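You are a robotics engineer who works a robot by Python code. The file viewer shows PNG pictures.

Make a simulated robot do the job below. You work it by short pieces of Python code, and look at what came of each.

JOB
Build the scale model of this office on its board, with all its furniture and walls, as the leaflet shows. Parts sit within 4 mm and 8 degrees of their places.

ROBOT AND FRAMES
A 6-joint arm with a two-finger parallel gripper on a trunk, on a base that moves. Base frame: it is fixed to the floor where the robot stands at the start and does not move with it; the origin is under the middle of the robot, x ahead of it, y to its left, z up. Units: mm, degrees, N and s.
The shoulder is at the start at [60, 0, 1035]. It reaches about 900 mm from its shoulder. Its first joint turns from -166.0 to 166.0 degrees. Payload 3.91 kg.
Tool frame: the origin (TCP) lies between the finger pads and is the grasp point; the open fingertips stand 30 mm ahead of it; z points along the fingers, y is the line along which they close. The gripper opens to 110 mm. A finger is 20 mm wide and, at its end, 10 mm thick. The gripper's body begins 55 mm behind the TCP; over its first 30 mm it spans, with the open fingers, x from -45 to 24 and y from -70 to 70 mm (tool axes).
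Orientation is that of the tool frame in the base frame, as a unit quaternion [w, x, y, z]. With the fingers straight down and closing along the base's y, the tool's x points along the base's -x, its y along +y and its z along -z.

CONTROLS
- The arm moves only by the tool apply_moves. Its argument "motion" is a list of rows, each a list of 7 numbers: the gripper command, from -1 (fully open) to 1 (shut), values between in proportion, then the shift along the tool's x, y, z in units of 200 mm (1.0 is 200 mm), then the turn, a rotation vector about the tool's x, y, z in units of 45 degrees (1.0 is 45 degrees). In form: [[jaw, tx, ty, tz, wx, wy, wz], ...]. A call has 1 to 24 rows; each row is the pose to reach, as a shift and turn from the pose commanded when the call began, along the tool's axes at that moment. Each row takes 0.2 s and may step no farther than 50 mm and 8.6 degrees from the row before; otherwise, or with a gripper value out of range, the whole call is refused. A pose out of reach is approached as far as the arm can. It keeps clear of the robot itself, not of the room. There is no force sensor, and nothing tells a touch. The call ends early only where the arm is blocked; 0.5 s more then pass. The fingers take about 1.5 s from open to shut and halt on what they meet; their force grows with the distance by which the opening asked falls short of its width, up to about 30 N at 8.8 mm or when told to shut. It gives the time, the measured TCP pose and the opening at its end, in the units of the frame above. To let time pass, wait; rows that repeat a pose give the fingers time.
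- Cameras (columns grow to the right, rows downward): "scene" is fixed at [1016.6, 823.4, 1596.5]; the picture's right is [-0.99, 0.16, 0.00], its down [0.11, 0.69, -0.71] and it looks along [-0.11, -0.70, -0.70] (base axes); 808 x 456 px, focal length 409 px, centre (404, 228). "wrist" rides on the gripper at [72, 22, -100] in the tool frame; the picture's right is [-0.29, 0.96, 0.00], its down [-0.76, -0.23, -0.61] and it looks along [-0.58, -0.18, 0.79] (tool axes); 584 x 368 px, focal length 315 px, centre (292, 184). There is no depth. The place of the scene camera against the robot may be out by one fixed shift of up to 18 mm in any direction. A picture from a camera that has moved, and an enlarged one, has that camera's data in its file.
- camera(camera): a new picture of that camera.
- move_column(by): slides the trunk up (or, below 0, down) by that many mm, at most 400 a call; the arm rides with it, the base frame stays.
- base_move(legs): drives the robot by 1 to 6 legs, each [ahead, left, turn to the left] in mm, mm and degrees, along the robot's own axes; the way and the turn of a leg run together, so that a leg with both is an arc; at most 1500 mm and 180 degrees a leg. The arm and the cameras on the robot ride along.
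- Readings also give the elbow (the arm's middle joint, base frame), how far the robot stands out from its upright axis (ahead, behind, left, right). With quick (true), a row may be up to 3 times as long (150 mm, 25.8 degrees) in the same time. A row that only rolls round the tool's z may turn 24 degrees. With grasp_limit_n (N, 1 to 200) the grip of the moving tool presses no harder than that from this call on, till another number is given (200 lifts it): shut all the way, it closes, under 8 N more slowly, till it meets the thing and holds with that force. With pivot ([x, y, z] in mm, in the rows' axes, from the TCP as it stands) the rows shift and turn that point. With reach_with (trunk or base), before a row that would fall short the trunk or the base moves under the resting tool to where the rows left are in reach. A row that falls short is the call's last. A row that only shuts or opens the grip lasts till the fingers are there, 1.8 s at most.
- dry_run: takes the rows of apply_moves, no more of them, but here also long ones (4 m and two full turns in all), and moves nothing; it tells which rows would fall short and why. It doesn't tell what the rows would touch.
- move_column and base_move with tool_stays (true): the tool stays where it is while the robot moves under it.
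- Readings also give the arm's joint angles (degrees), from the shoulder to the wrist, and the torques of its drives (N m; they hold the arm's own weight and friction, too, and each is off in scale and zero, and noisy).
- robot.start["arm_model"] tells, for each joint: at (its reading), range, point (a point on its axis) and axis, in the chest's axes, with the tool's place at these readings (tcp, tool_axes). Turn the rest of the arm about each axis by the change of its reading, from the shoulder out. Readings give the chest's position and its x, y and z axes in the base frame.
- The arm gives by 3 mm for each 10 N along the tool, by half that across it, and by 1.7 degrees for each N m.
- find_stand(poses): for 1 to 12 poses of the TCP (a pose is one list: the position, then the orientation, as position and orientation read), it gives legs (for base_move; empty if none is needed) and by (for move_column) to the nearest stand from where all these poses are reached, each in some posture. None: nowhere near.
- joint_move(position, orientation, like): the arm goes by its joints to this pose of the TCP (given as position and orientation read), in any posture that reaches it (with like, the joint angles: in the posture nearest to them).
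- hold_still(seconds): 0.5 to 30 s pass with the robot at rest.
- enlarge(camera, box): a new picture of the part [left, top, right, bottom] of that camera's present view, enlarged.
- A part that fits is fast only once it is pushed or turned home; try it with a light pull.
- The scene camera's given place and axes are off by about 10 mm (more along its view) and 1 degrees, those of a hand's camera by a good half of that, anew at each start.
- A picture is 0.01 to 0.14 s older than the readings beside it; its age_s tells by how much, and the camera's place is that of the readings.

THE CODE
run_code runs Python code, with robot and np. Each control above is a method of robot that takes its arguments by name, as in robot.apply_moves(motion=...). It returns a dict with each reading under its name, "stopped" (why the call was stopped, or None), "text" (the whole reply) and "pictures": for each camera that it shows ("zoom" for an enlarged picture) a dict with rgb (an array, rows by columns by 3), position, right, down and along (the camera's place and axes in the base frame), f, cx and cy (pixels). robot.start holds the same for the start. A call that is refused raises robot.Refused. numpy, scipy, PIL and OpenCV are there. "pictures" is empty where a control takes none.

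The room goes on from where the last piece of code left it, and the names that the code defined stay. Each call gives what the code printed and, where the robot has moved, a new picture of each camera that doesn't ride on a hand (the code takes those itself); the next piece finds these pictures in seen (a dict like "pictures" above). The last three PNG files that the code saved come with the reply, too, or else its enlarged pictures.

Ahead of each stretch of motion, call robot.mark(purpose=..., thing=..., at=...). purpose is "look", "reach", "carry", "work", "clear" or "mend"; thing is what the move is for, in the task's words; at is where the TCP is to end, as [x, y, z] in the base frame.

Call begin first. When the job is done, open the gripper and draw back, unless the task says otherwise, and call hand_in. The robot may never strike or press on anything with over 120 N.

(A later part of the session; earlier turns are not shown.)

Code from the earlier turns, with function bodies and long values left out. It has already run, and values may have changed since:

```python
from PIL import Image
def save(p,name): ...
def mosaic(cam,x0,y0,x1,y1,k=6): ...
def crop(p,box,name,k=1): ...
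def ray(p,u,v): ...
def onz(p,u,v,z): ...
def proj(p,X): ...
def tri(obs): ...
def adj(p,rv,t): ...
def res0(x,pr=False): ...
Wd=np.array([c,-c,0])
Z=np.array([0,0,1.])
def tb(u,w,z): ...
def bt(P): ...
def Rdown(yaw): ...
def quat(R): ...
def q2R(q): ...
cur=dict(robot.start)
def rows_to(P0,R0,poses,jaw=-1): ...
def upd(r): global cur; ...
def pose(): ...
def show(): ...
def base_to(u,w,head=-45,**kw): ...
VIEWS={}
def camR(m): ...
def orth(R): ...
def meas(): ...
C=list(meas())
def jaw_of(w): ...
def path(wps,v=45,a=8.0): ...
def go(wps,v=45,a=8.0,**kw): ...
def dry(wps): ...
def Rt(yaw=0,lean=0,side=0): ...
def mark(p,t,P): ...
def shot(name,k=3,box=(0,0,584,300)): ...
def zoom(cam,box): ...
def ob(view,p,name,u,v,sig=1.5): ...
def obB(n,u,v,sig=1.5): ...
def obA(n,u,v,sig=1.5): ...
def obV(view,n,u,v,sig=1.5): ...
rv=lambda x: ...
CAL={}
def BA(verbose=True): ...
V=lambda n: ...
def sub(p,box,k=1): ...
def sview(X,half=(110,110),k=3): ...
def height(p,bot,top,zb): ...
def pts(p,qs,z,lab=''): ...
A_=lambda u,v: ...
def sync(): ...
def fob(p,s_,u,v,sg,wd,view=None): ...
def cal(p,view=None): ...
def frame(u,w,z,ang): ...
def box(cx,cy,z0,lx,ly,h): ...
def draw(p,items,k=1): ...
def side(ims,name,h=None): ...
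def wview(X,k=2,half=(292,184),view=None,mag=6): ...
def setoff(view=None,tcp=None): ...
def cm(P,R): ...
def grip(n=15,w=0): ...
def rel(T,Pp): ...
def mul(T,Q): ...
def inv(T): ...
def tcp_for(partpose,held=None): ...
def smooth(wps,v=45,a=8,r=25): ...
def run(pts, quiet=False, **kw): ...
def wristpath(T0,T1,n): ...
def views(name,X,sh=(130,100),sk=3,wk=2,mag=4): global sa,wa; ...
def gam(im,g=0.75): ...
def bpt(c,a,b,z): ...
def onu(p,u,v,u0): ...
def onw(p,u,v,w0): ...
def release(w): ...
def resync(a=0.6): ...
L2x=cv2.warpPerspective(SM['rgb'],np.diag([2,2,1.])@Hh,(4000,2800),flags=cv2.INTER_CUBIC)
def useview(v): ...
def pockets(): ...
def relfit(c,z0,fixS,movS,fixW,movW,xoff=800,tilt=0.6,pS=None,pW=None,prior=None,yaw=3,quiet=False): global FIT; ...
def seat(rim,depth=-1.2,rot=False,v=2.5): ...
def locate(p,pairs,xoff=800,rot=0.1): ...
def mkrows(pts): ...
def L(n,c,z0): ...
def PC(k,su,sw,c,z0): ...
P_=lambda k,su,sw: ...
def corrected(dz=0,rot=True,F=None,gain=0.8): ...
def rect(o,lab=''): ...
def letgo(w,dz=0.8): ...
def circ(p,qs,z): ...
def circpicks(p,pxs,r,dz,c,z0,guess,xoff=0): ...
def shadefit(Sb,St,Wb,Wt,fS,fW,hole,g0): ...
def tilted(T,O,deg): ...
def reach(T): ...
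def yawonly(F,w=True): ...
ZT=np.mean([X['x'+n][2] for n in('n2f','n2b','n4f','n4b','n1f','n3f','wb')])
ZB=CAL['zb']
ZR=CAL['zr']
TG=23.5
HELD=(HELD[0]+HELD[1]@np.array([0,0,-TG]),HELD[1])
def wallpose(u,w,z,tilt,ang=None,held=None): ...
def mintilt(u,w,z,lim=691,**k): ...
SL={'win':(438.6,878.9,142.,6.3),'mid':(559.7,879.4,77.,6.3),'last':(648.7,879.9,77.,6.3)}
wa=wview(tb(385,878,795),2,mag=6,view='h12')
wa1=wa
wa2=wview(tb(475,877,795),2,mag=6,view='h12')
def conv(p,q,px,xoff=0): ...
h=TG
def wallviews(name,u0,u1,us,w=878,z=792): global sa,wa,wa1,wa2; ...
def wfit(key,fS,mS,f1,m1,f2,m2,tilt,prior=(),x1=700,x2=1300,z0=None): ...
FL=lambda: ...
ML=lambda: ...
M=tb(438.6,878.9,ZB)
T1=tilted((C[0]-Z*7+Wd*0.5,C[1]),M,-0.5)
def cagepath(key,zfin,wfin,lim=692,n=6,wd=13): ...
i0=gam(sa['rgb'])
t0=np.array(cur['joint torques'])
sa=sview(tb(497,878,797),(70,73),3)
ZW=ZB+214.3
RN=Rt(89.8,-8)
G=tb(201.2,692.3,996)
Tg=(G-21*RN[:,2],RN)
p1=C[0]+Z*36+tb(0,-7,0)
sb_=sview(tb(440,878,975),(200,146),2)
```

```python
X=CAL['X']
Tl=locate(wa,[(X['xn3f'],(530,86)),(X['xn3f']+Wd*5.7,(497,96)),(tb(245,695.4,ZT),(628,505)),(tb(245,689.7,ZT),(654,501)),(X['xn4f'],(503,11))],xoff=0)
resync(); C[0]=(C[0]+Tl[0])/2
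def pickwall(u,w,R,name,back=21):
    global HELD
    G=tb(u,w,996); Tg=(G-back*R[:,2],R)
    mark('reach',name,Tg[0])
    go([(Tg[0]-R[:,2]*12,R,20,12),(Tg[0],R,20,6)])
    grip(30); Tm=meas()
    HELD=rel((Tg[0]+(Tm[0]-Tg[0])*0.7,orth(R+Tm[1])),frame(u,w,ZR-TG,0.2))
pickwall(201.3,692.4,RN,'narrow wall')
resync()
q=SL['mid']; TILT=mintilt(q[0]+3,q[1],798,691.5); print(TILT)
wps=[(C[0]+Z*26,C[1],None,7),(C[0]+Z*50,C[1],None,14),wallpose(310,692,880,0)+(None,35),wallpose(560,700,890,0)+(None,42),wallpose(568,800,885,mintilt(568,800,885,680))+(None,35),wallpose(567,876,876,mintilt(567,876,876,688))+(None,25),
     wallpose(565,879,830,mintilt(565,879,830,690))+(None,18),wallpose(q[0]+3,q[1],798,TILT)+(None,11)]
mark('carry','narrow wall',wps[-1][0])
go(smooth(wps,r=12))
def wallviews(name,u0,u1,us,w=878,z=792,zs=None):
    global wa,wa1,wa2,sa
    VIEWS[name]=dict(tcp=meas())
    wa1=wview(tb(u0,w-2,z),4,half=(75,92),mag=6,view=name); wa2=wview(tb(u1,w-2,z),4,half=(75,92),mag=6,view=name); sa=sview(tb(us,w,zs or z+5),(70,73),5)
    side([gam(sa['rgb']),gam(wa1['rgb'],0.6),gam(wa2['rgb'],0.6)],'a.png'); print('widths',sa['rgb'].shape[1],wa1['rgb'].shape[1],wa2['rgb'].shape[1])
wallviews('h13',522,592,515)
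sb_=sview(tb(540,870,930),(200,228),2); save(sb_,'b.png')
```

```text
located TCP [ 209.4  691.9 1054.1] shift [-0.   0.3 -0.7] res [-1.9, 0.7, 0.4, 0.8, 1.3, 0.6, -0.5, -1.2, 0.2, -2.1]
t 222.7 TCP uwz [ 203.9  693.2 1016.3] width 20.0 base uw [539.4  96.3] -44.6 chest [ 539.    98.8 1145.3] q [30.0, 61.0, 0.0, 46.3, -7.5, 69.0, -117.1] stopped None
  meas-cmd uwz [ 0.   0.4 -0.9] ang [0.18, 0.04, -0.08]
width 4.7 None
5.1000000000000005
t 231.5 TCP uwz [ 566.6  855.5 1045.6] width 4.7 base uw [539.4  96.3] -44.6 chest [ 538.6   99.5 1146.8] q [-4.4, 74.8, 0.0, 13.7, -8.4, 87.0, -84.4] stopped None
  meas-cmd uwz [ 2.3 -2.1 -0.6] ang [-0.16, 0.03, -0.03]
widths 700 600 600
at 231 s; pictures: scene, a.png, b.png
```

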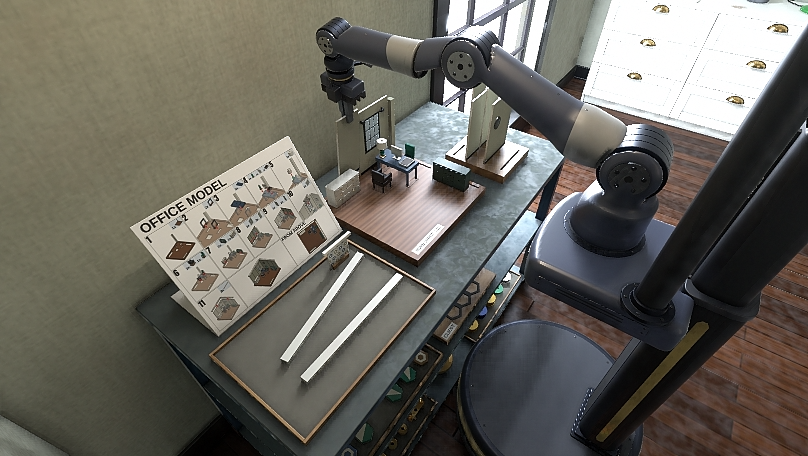

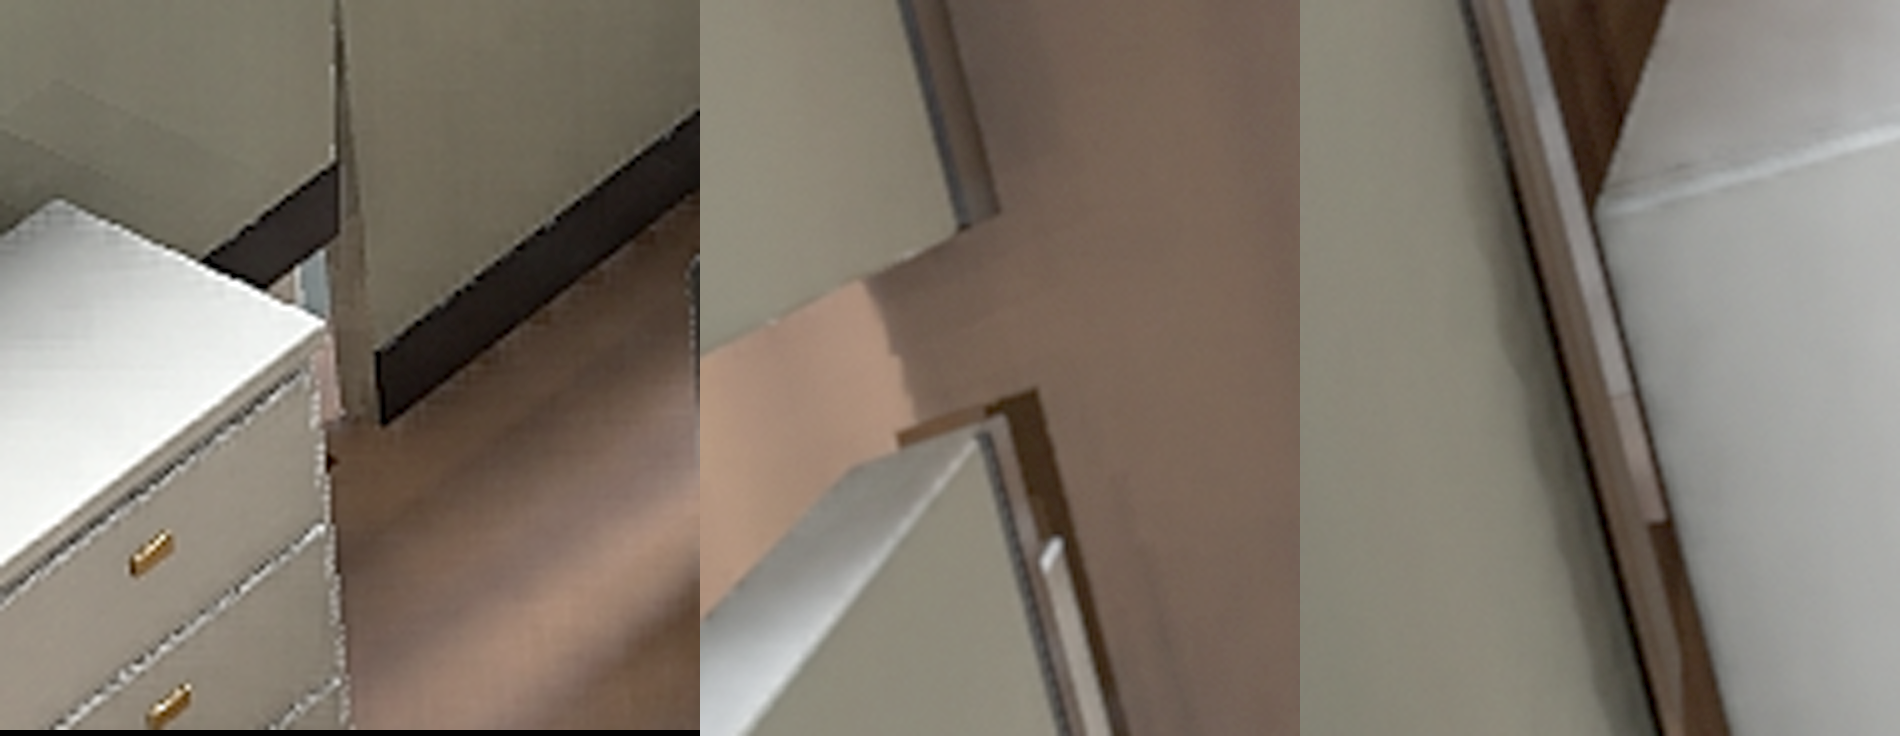

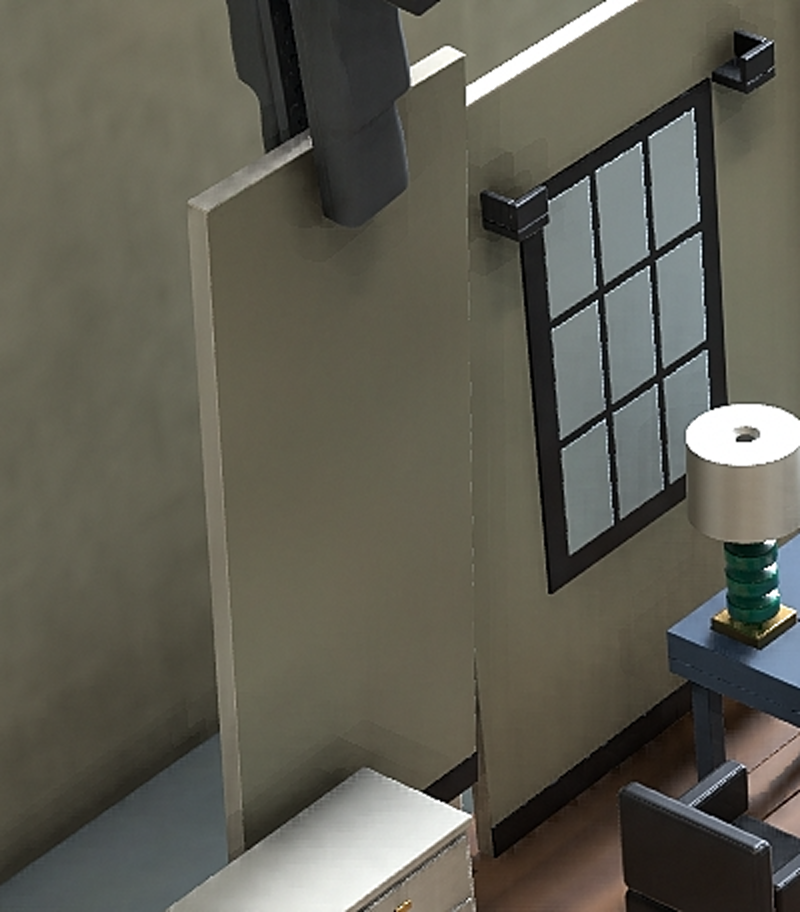

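```python
def conv(p,q,px,xoff=0): return ((px[0]-p['cx'])*q['f']/p['f']+q['cx']+xoff,(px[1]-p['cy'])*q['f']/p['f']+q['cy'])
a,b=38.5,3.15;e,g=38.0,2.75; hw=44.25; HT=TG+214.3
cs_=lambda px:conv(sb_,sa,px)
wfit('mid',[((-44.7,-3.6,TG),(384,428))],[((-hw,-3.6,TG),(337,236)),((hw,g,HT),cs_((187,203))),((hw,-g,HT),cs_((207,210))),((-hw,-g,HT),cs_((467,54)))],
 [((-a,-b,h),(1037,388)),((-a,b,h),(894,435)),(FL(),(1128,732))],[((-e,-g,0),(1060,538)),(ML(),(1112,732))],
 [((a,-b,h),(1672,519))],[(ML(),(1533,2)),(ML(),(1600,268))],(20,0.6),[(3,-TILT,0.3)]);
```

```text
offset uwz [5.11, -0.97, 29.92] +- [0.14, 0.13, 0.42] rot(u,w,z) [-5.04, 0.05, 0.47] +- [0.13, 0.1, 0.17]
scene shift [ 0.2 -0.  -0.5] wrist shift [-2.   1.1  0.3] res [-2.4, 0.0, 2.3, 0.2, 1.5, -0.8, 0.0, 1.5, -1.9, -0.5, -0.8, -0.1, 1.0, -0.6, 0.0, 0.1, 0.1, 0.1, 0.4, 0.7, -2.4, 0.1]
at 231 s; pictures: none, as the robot has not moved
```

```python
wfit('mid',[((-44.7,-3.6,TG),(384,428))],[((-hw,-3.6,TG),(337,236)),((hw,g,HT),cs_((187,203))),((hw,-g,HT),cs_((207,210))),((-hw,-g,HT),cs_((467,54)))],
 [((-a,-b,h),(1037,388)),((-a,b,h),(894,435)),(FL(),(1128,732))],[((-e,-g,0),(1060,538)),(ML(),(1112,732))],
 [(((a,-b,h),(a,b,h)),(1660,520))],[(ML(),(1533,2)),(ML(),(1600,268))],(20,0.6),[(3,-TILT,0.3)]);
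FIT['R']=rv(Z*FIT['x'][5]*0.7)
T1=corrected(TG+2.0,True,gain=0.85); T1=(T1[0]+Wd*0.5,T1[1]); print(reach(T1))
go([T1+(None,2.5)])
wallviews('h13b',522,592,515)
```

```text
offset uwz [5.12, -0.94, 29.94] +- [0.14, 0.2, 0.42] rot(u,w,z) [-5.06, 0.05, 0.43] +- [0.14, 0.1, 0.24]
scene shift [ 0.2  0.  -0.5] wrist shift [-2.   1.1  0.7] res [-2.4, 0.0, 2.3, 0.2, 1.5, -0.8, -0.0, 1.5, -1.7, -0.5, -0.8, -0.2, 1.0, -0.6, 0.1, 0.2, 0.1, 0.4, 0.7, -2.4, 0.1]
690.7799789772872
t 232.3 TCP uwz [ 561.2  857.9 1041.8] width 4.7 base uw [539.4  96.3] -44.6 chest [ 538.5   99.6 1146.8] q [-4.0, 75.5, 0.0, 12.8, -8.3, 87.1, -84.9] stopped None
  meas-cmd uwz [ 1.  -0.3  0.1] ang [-0.16, 0.01, 0.23]
widths 700 600 600
at 232 s; pictures: scene, a.png
```

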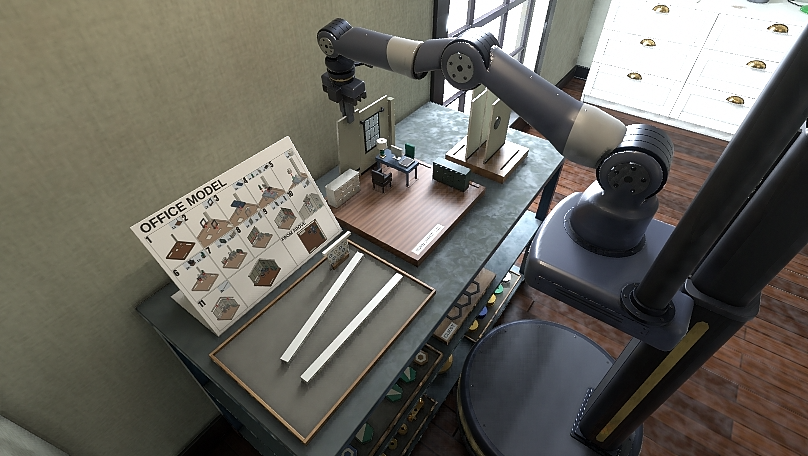

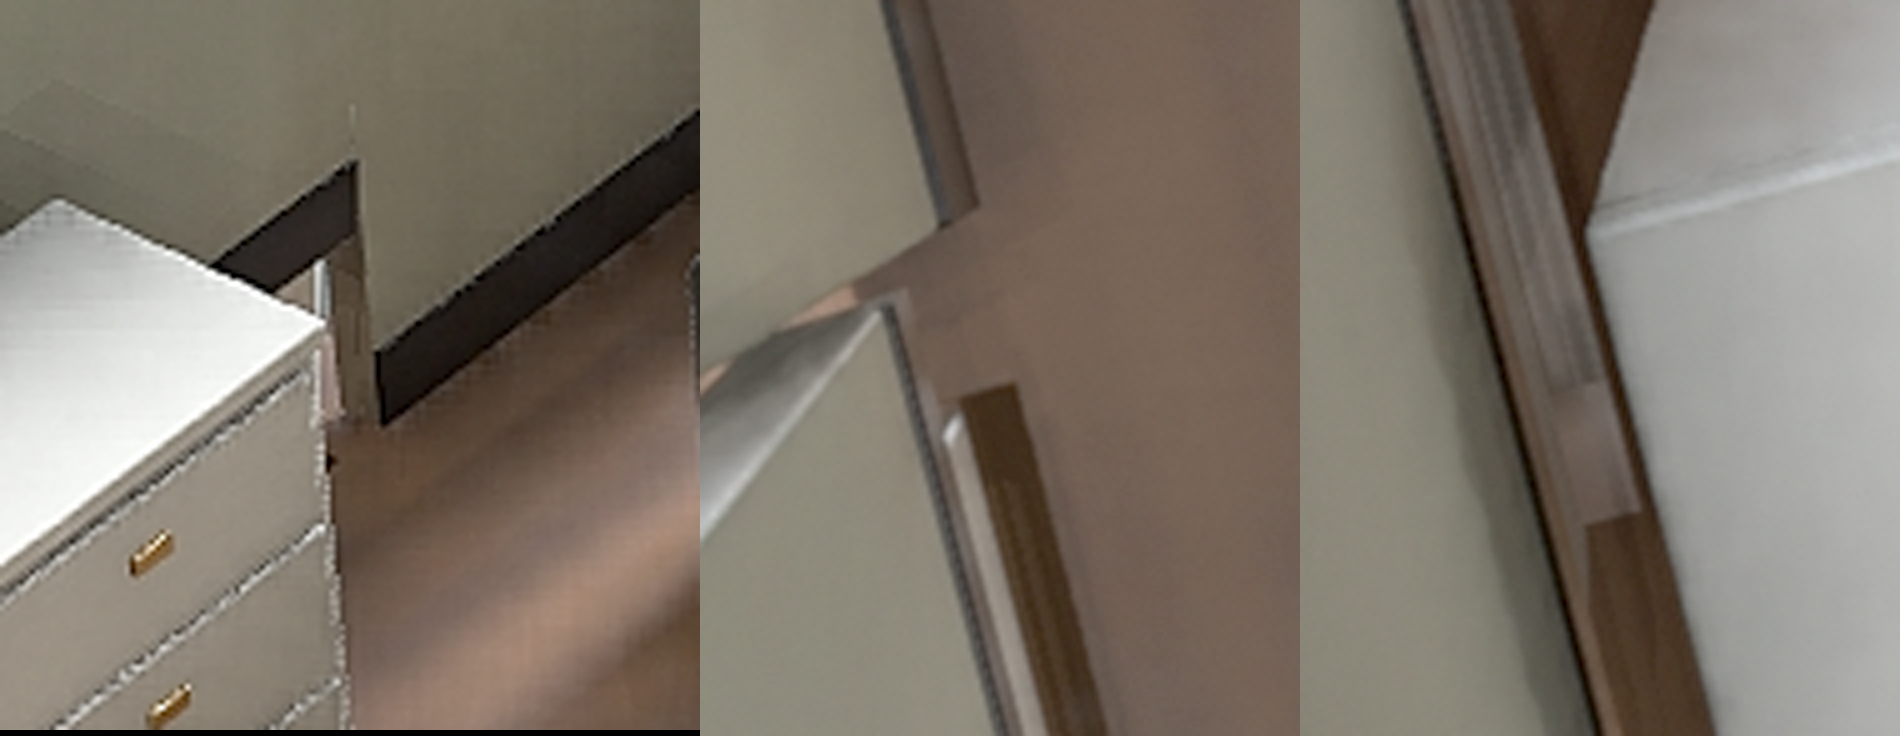

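```python
wfit('mid',[((-44.7,-3.6,TG),(384,428))],[((-hw,-3.6,TG),(357,236))],
 [((-a,-b,h),(1016,383)),(FL(),(1109,732))],[((-e,-g,0),(962,413)),(ML(),(1049,732))],
 [((a,-b,h),(1641,511)),(FL(),(1508,2))],[((e,-g,0),(1586,527))],(20,0.2),[(3,-TILT,0.3)]);
t0=np.array(cur['joint torques'])
mark('work','narrow wall',corrected(0,False)[0])
go([corrected(TG+1.0,False,gain=0.75)+(None,2.5)])
wallviews('h13c',522,592,515)
```

```text
offset uwz [-0.05, 1.94, 25.88] +- [0.14, 0.12, 0.4] rot(u,w,z) [-4.97, -0.04, -0.07] +- [0.31, 0.2, 0.17]
scene shift [ 0.4  0.1 -0.4] wrist shift [-1.5  0.1  0.8] res [-1.6, 0.0, 1.3, 0.1, 0.3, -0.8, 0.0, 0.1, 0.3, -0.1, 0.2, 0.3, -0.7, 0.1, -0.1]
t 233.0 TCP uwz [ 561.7  855.5 1040.6] width 4.7 base uw [539.4  96.3] -44.6 chest [ 538.7   99.4 1146.8] q [-4.0, 74.9, 0.0, 14.4, -8.3, 86.1, -84.7] stopped None
  meas-cmd uwz [ 1.3 -1.7 -0.3] ang [-0.26, -0.02, 0.27]
widths 700 600 600
at 233 s; pictures: scene, a.png
```

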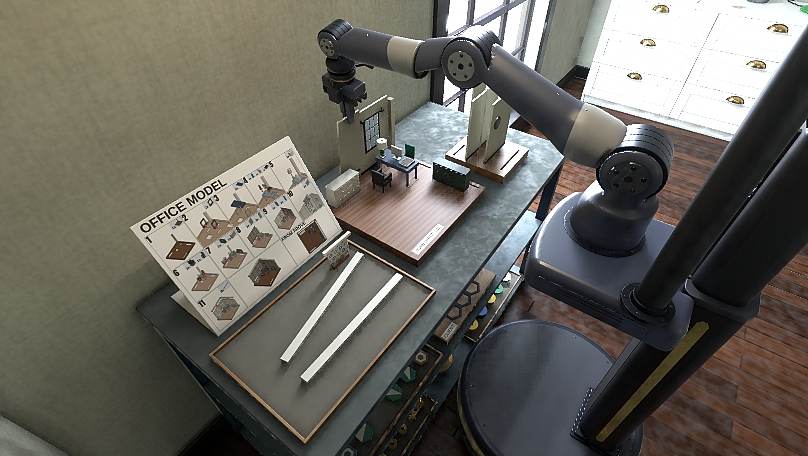

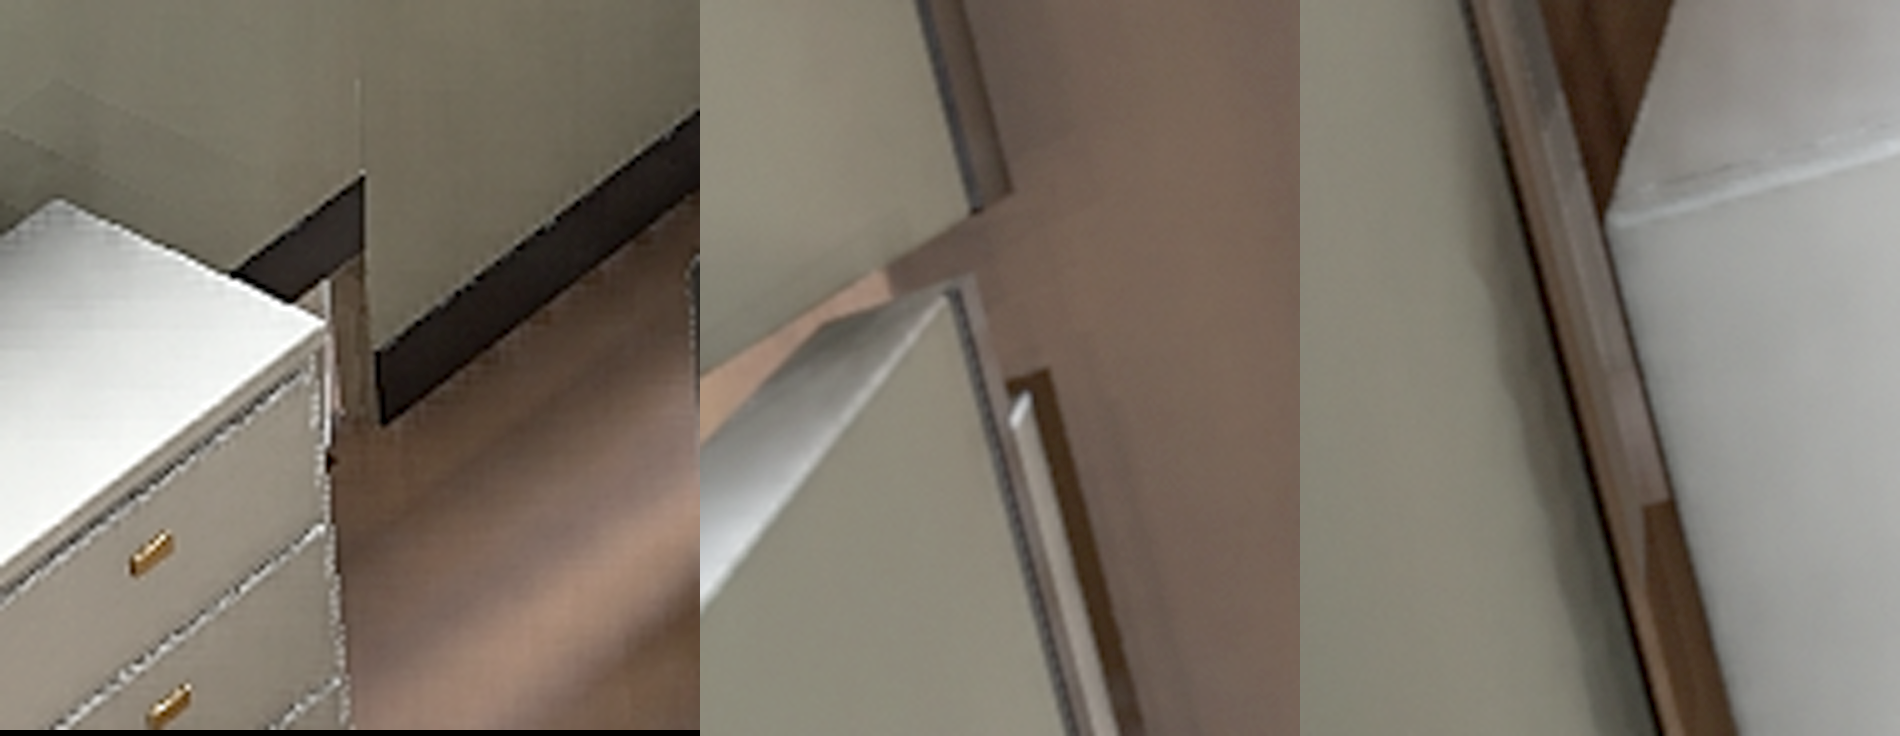

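```python
t0=np.array(cur['joint torques'])
go([(C[0]+tb(0,-0.7,-0.3),C[1],None,2),(C[0]+tb(0,-0.8,-2.6),C[1],None,1.2)]); print(np.round(np.array(cur['joint torques'])-t0,2).tolist())
wallviews('h13d',522,592,515)
```

```text
t 233.8 TCP uwz [ 562.9  856.  1037.5] width 4.7 base uw [539.4  96.3] -44.6 chest [ 538.6   99.5 1146.8] q [-4.1, 75.0, 0.0, 14.8, -8.4, 85.6, -84.6] stopped None
  meas-cmd uwz [ 2.4 -0.9 -0.7] ang [-0.26, -0.02, 0.24]
[-0.29, -0.49, -0.06, 0.28, -0.08, -0.1, 0.03]
widths 700 600 600
at 234 s; pictures: scene, a.png
```

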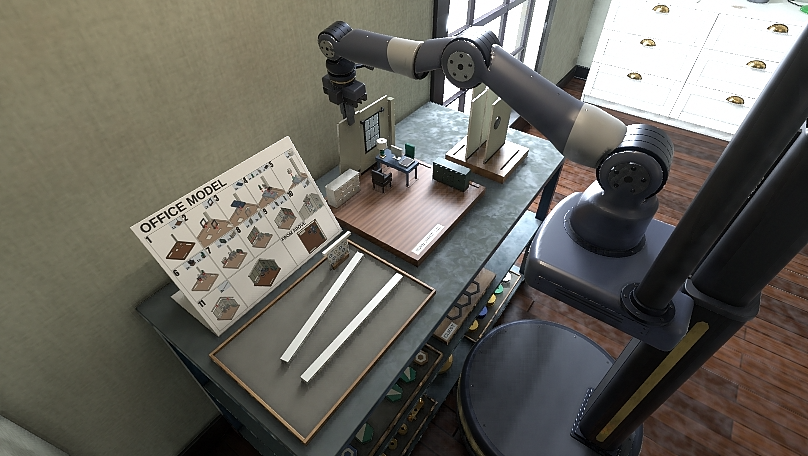

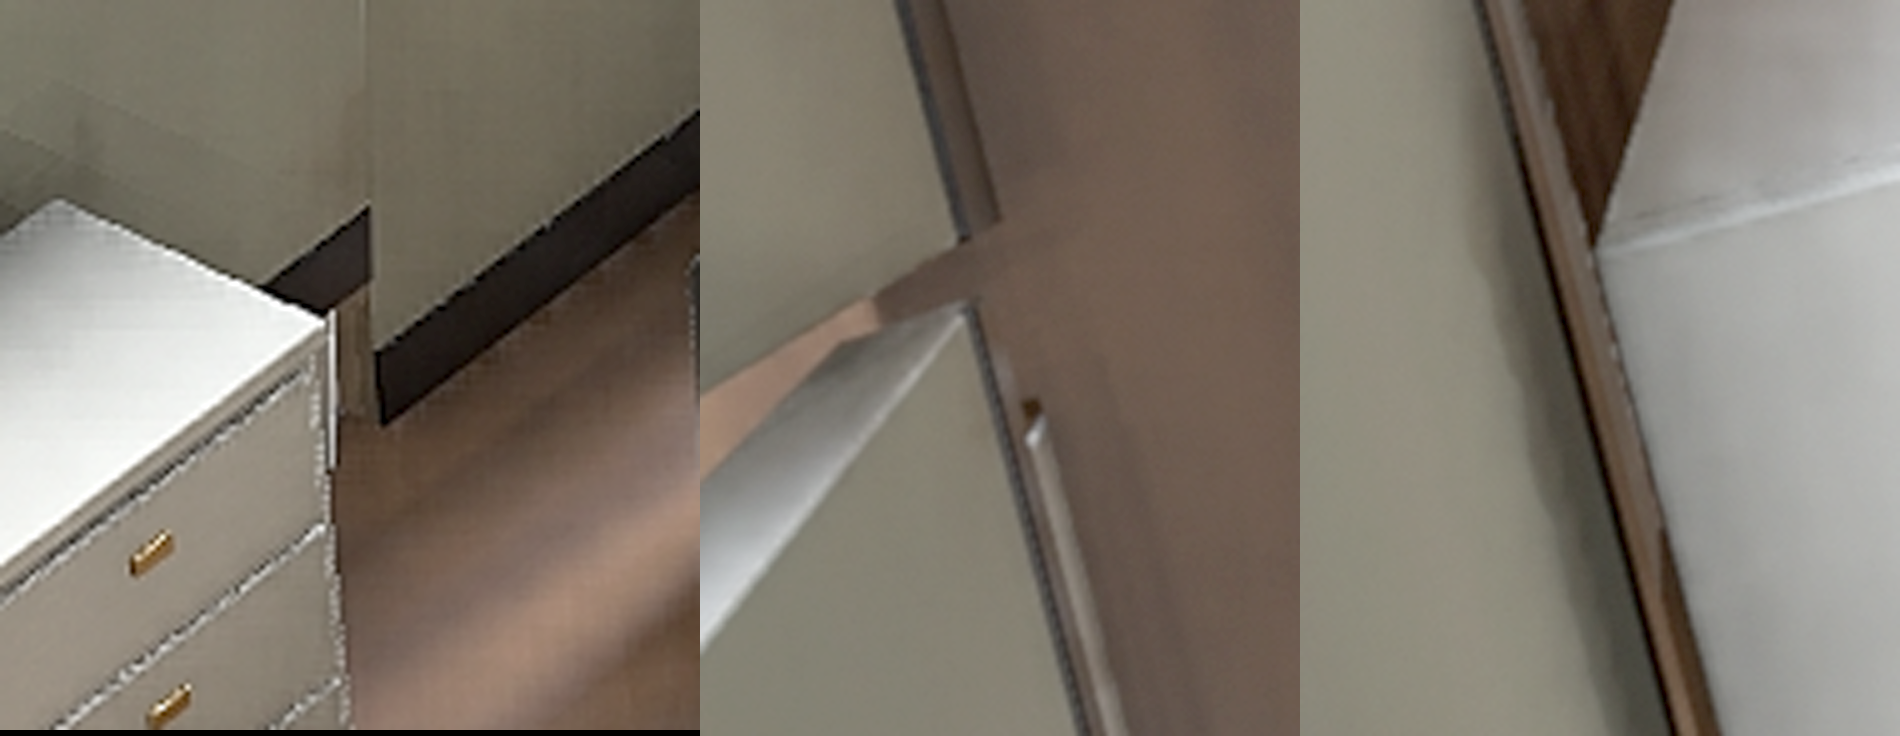

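```python
M=tb(559.7,879.4,ZB)
T1=tilted((C[0]-Z*4.5+tb(-0.4,0.6,0),C[1]),M,-0.7); print(reach(T1))
t0=np.array(cur['joint torques'])
go([T1+(None,2.0)]); print(np.round(np.array(cur['joint torques'])-t0,2).tolist())
sa=sview(tb(515,878,797),(70,73),3); i0=gam(sa['rgb'])
mark('work','narrow wall',tb(563,876,1016))
release(13)
go(cagepath('mid',995.0,879.4)); print(np.round(np.array(cur['joint torques'])-t0,2).tolist())
sa=sview(tb(515,878,797),(70,73),3); sb_=sview(tb(540,878,985),(200,146),2)
side([i0,gam(sa['rgb']),gam(sb_['rgb'])],'a.png')
```

```text
693.4201441136155
t 234.8 TCP uwz [ 561.4  858.5 1033.3] width 4.7 base uw [539.4  96.3] -44.6 chest [ 538.7   99.6 1146.8] q [-4.0, 76.9, 0.0, 11.6, -8.3, 87.5, -85.0] stopped None
  meas-cmd uwz [ 1.7 -1.7 -1.1] ang [-0.35, -0.02, 0.31]
[0.91, 0.39, 0.03, -0.65, -0.21, 0.04, -0.03]
width 12.9
from [ 558.6  859.9 1013.6] extra tilt 4.3
t 237.0 TCP uwz [ 563.1  876.  1015. ] width 12.9 base uw [539.4  96.3] -44.6 chest [ 538.7   99.4 1146.8] q [-4.0, 79.5, 0.0, 9.8, -8.8, 82.6, -84.2] stopped None
  meas-cmd uwz [ 1.6 -0.2 -1.1] ang [-0.2, -0.17, 0.11]
[0.18, -0.34, 0.03, 0.18, 0.04, -0.11, 0.0]
at 237 s; pictures: scene, a.png
```

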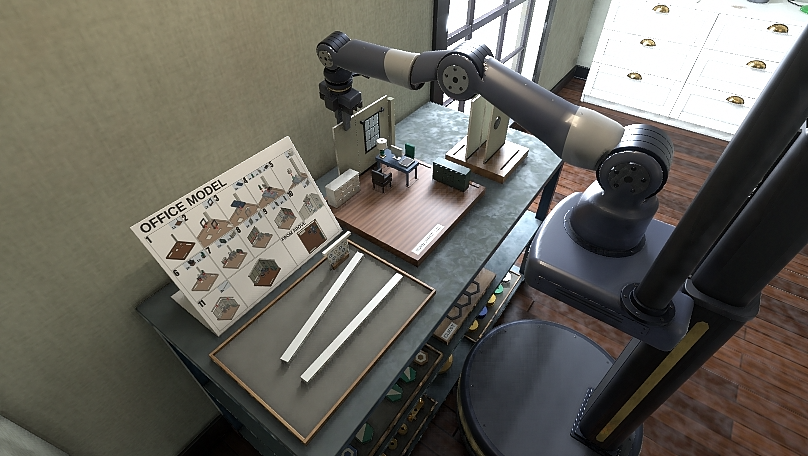

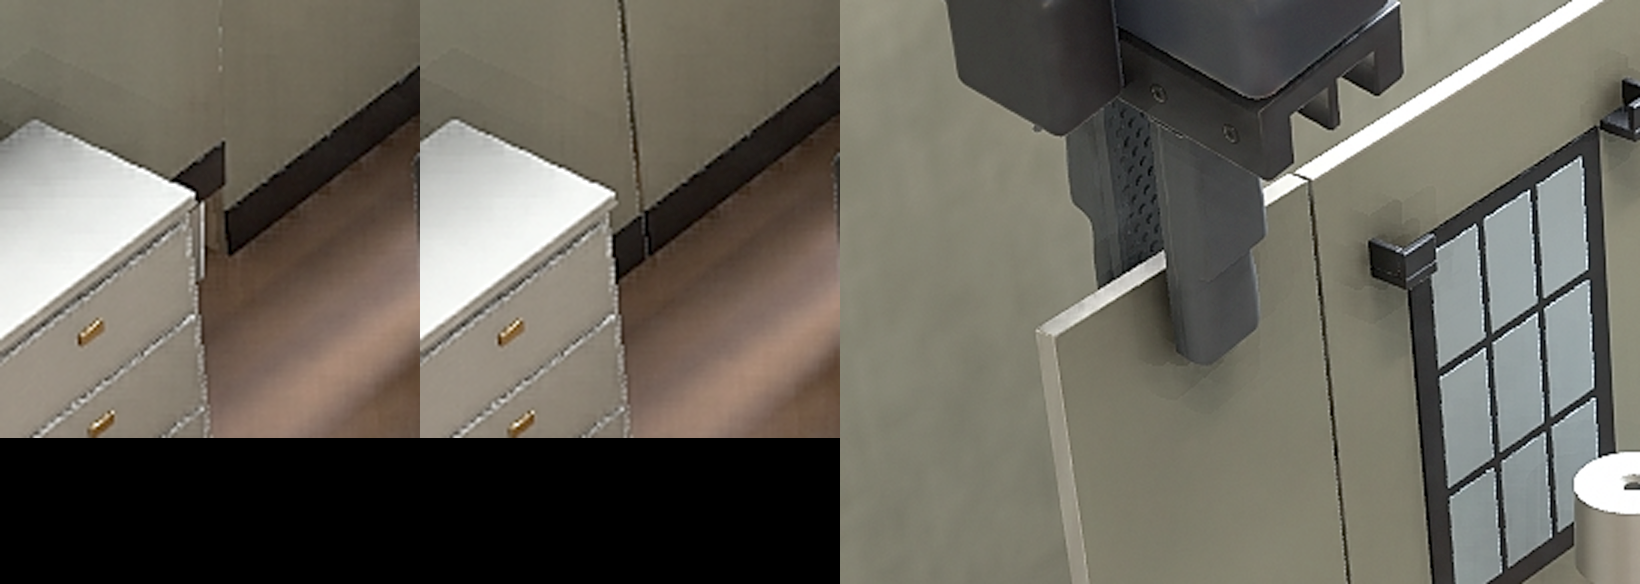

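```python
p=robot.camera(camera='scene')['pictures']['scene']
from PIL import Image
Image.fromarray(p['rgb']).resize((1616,912),Image.LANCZOS).save('scene.png')
print(type(L2x), getattr(L2x,'shape',None))
x=L2x if isinstance(L2x,np.ndarray) else L2x['rgb']
im=Image.fromarray(np.asarray(x).astype('uint8')); print(im.size)
if im.size[0]>1900: im=im.resize((1900,int(im.size[1]*1900/im.size[0])),Image.LANCZOS)
im.save('leaf.png')
```

```text
<class 'numpy.ndarray'> (2800, 4000, 3)
(4000, 2800)
at 237 s; pictures: scene.png, leaf.png
```

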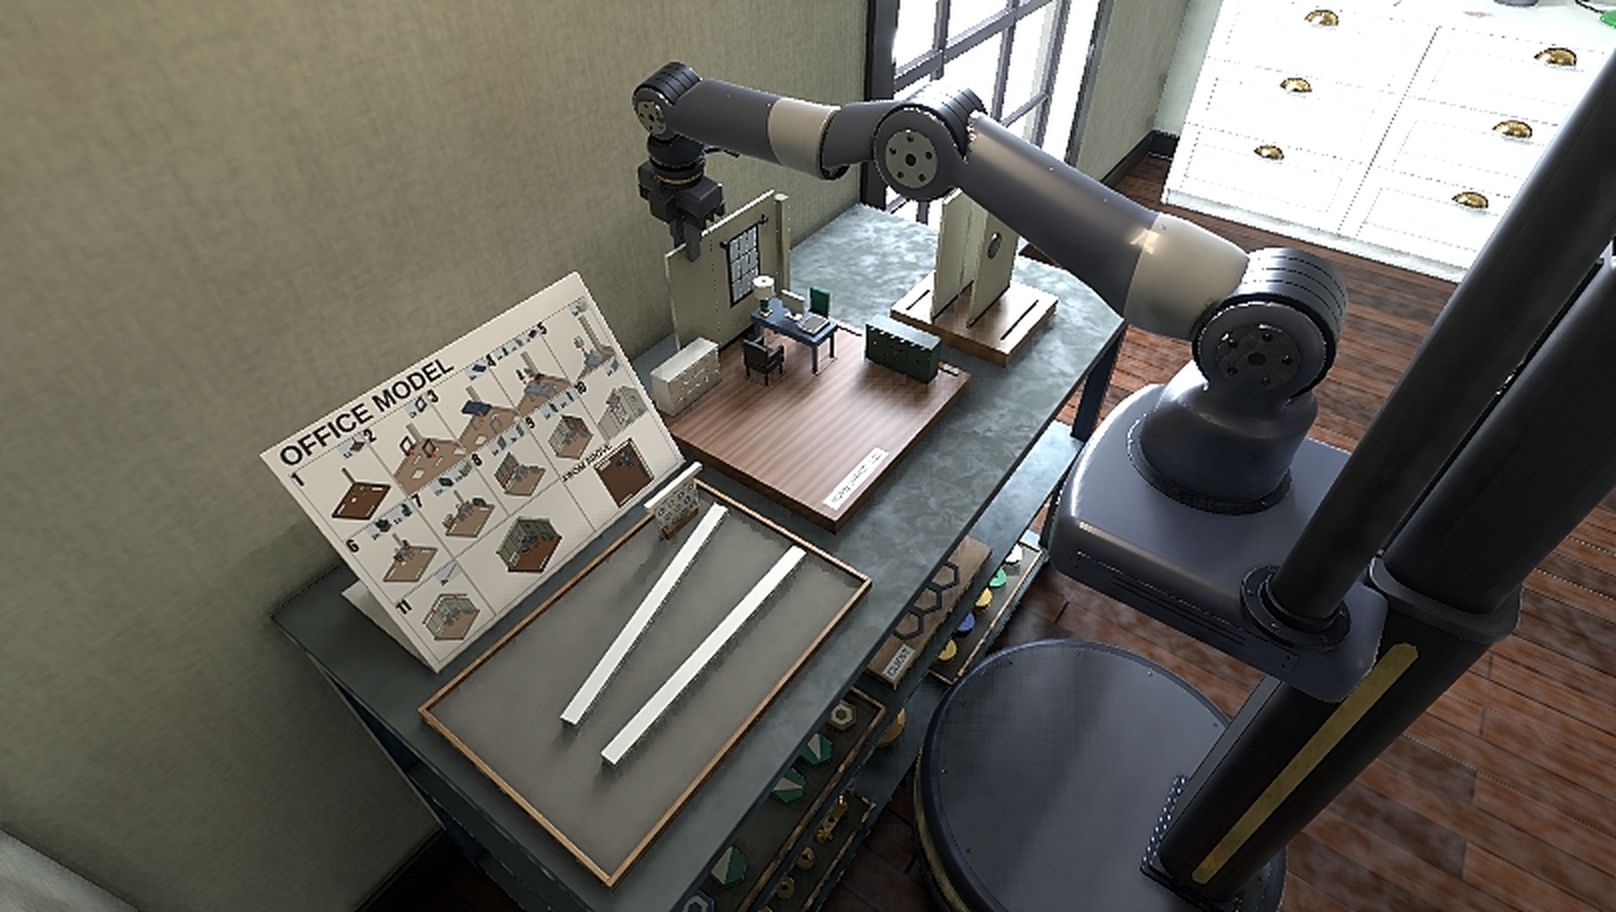

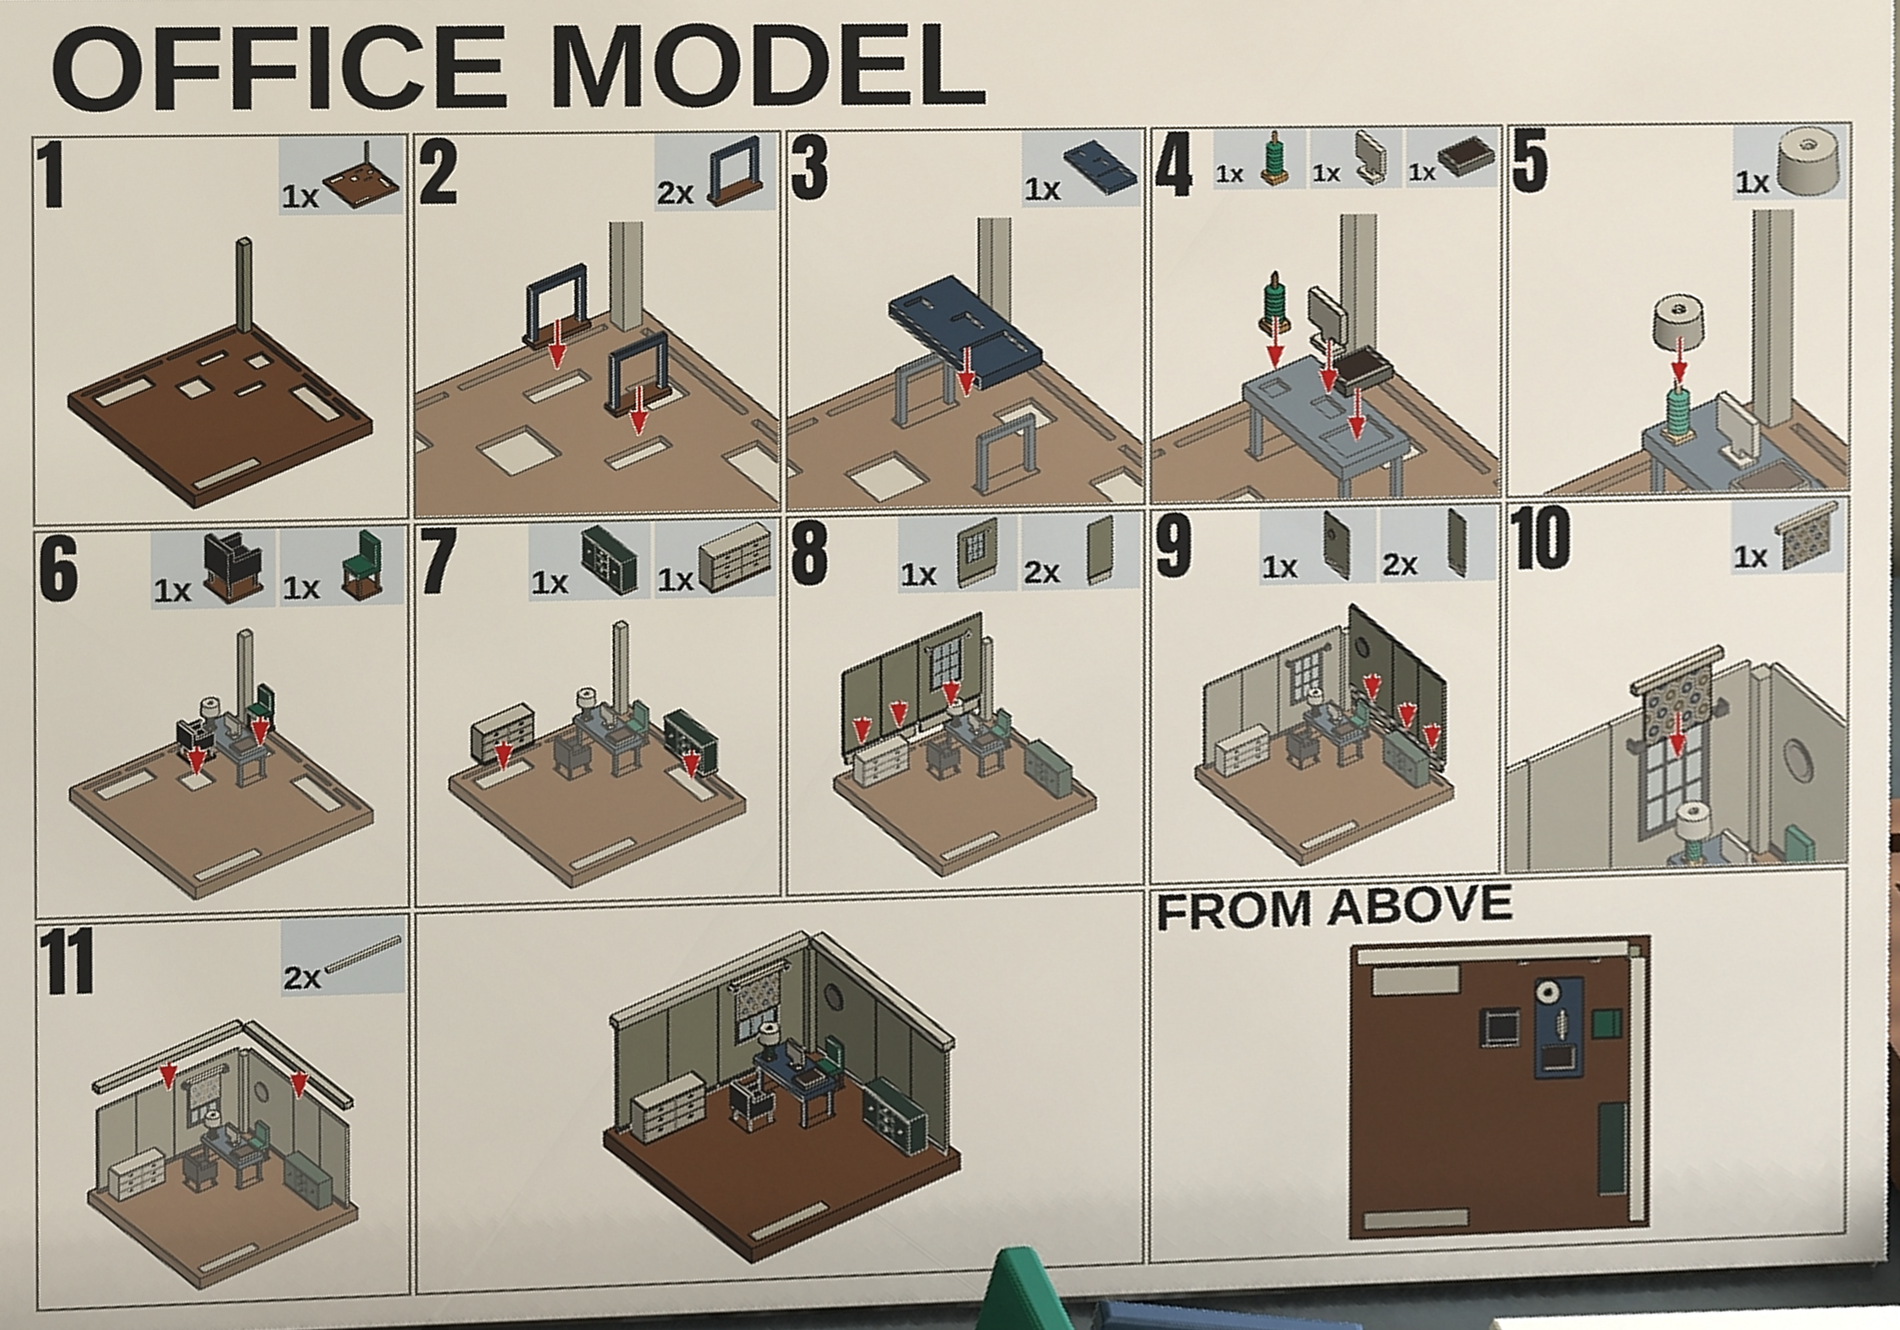

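```python
print(cur['joint angles'],cur["joints allow a turn about the tool's z of"])
P1=C[0]+Z*36+tb(0,-7,0)
mark('clear','back wall (middle)',P1)
release(28); resync()
go([(P1,C[1],28,14)])
RN=Rt(-89.8,-20); Gp=tb(201.2,642.3,996); Ph=Gp-57*RN[:,2]
mark('reach','back wall (last narrow one)',Ph)
Tm_=(tb(400,730,1085),Rt(0,0))
print(reach(Tm_),reach((Ph,RN)))
go([Tm_+(28,),(Ph,RN,28)],a=8.3)
print(bt(meas()[0]))
m=shot('n1',k=3,box=(0,0,584,368)); save(m,'a.png')
```

```text
[-4.0, 79.5, 0.0, 9.8, -8.8, 82.6, -84.2] [250.0, -80.0]
width 27.9
t 238.7 TCP uwz [ 560.1  870.1 1050.5] width 27.9 base uw [539.4  96.3] -44.6 chest [ 538.6   99.5 1146.8] q [-3.9, 75.6, 0.0, 11.5, -8.8, 84.8, -84.7] stopped None
  meas-cmd uwz [-1.2  0.8 -1.3] ang [-0.02, -0.06, 0.08]
604.4029982809573 652.0007204737996
t 244.3 TCP uwz [ 180.5  643.4 1050. ] width 27.9 base uw [539.4  96.3] -44.6 chest [ 537.3   99.2 1146.2] q [41.7, 65.6, 0.0, 33.0, 14.8, 94.8, 47.6] stopped None
  meas-cmd uwz [-1.7  0.6  0.3] ang [0.03, -0.05, 0.28]
[ 180.   643.  1049.9]
at 244 s; pictures: scene, a.png
```

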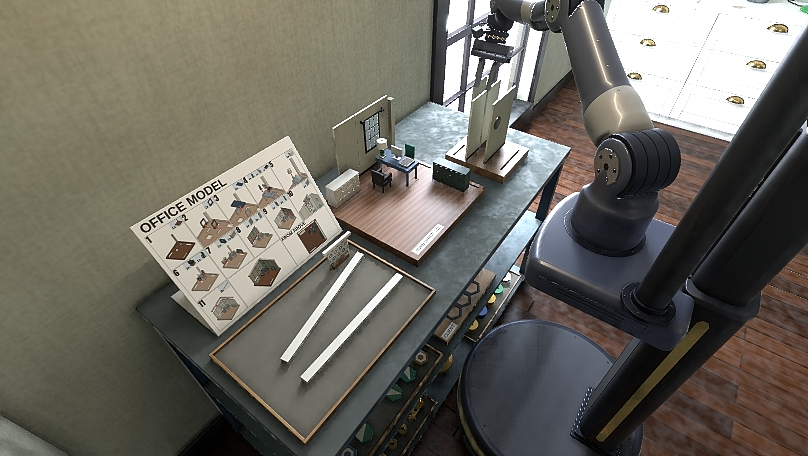

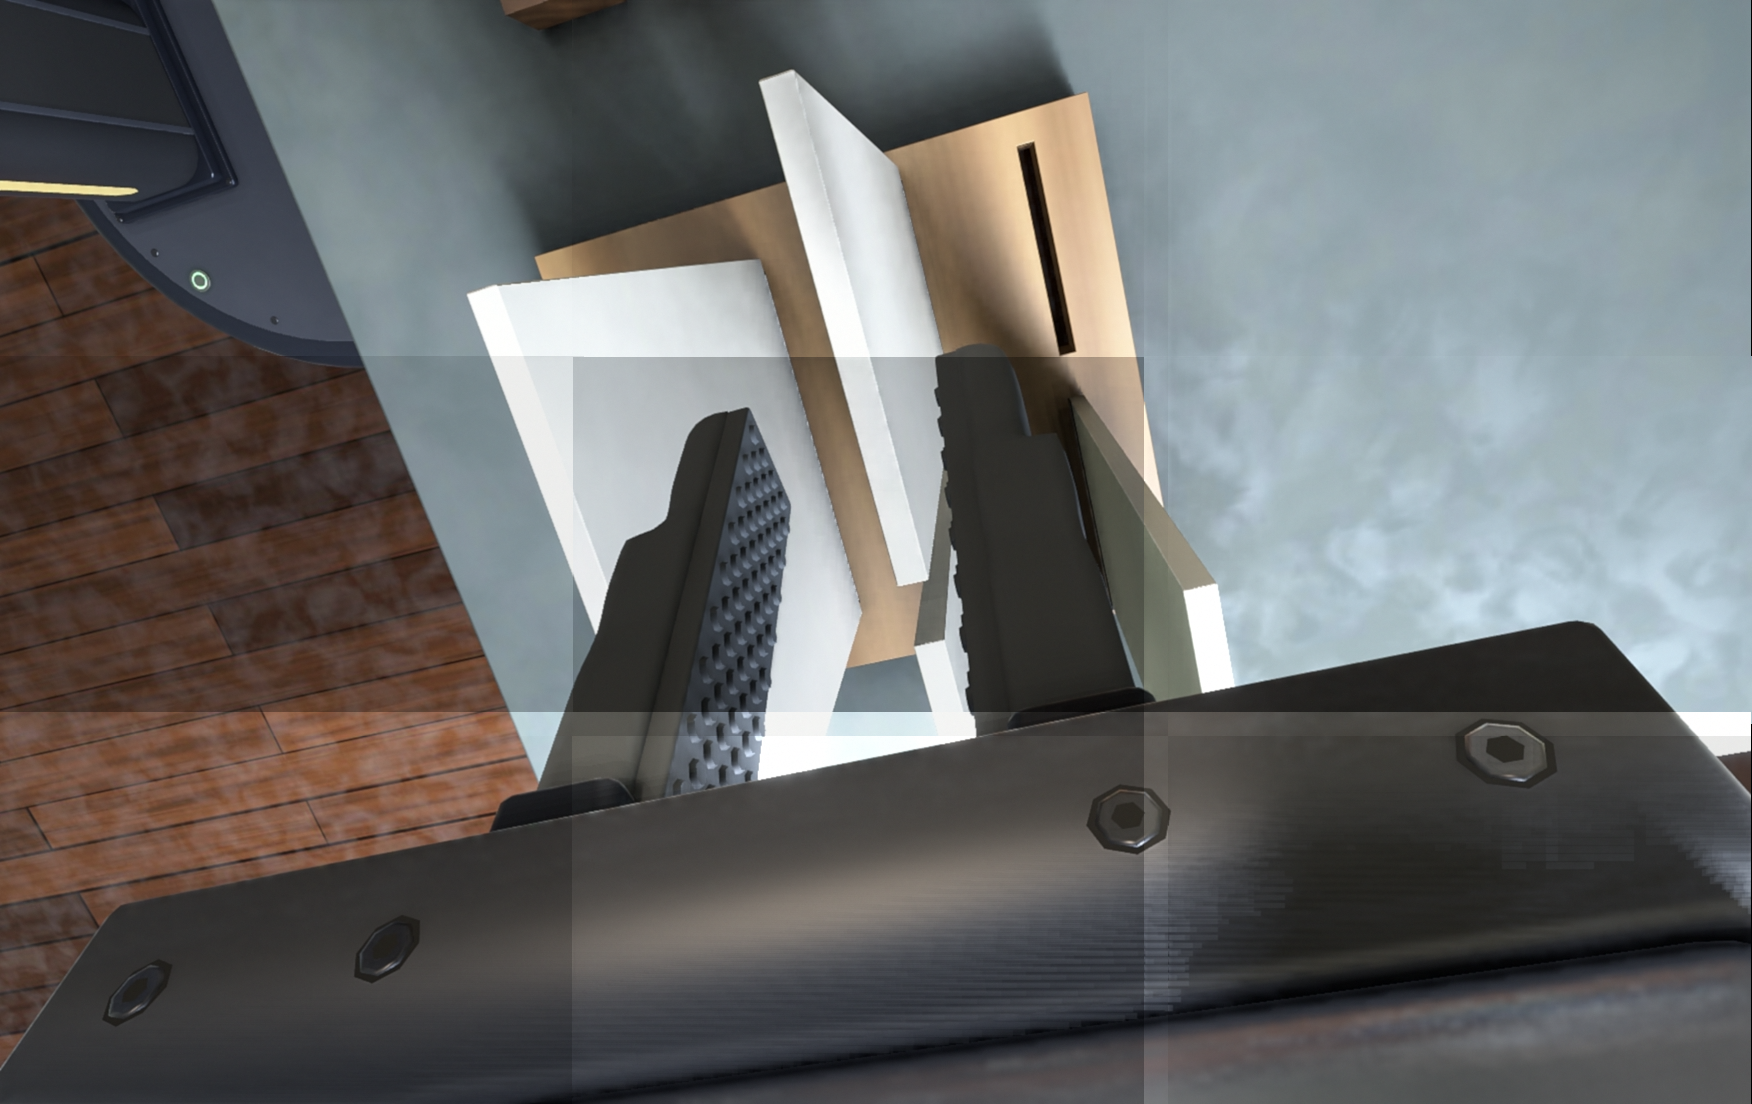

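```python
mc=cal(m)
o=pts(mc,[(760,80),(793,70),(898,586),(926,580)],ZT,'N1'); print(o.mean(0))
pts(mc,[(916,646),(944,641)],ZT,'N2'); pts(mc,[(1185,590),(1216,584)],ZT,'N4'); pts(mc,[(468,294),(497,287)],ZT,'clock')
pts(mc,[(535,256),(1087,93)],ZR,'rack'); print(bt(CAL['X']['r_fl']),bt(CAL['X']['r_bl']))
pts(mc,[(1018,146),(1034,142),(1060,355),(1076,351)],ZR,'empty slot')
```

```text
N1 [[246.1, 639.9, 1004.9], [246.0, 645.4, 1004.9], [158.7, 639.7, 1004.9], [158.7, 645.1, 1004.9]]
[ 202.4  642.5 1004.9]
N2 [[146.3, 640.0, 1004.9], [146.2, 645.4, 1004.9]]
N4 [[146.5, 689.7, 1004.9], [146.4, 695.1, 1004.9]]
clock [[228.0, 580.2, 1004.9], [227.7, 585.7, 1004.9]]
rack [[251.7, 497.9, 790.6], [250.9, 716.4, 790.6]]
[252.1 498.4 790.6] [251.6 717.5 790.6]
empty slot [[240.4, 689.2, 790.6], [240.2, 695.0, 790.6], [163.0, 688.8, 790.6], [163.0, 695.1, 790.6]]
at 244 s; pictures: none, as the robot has not moved
```

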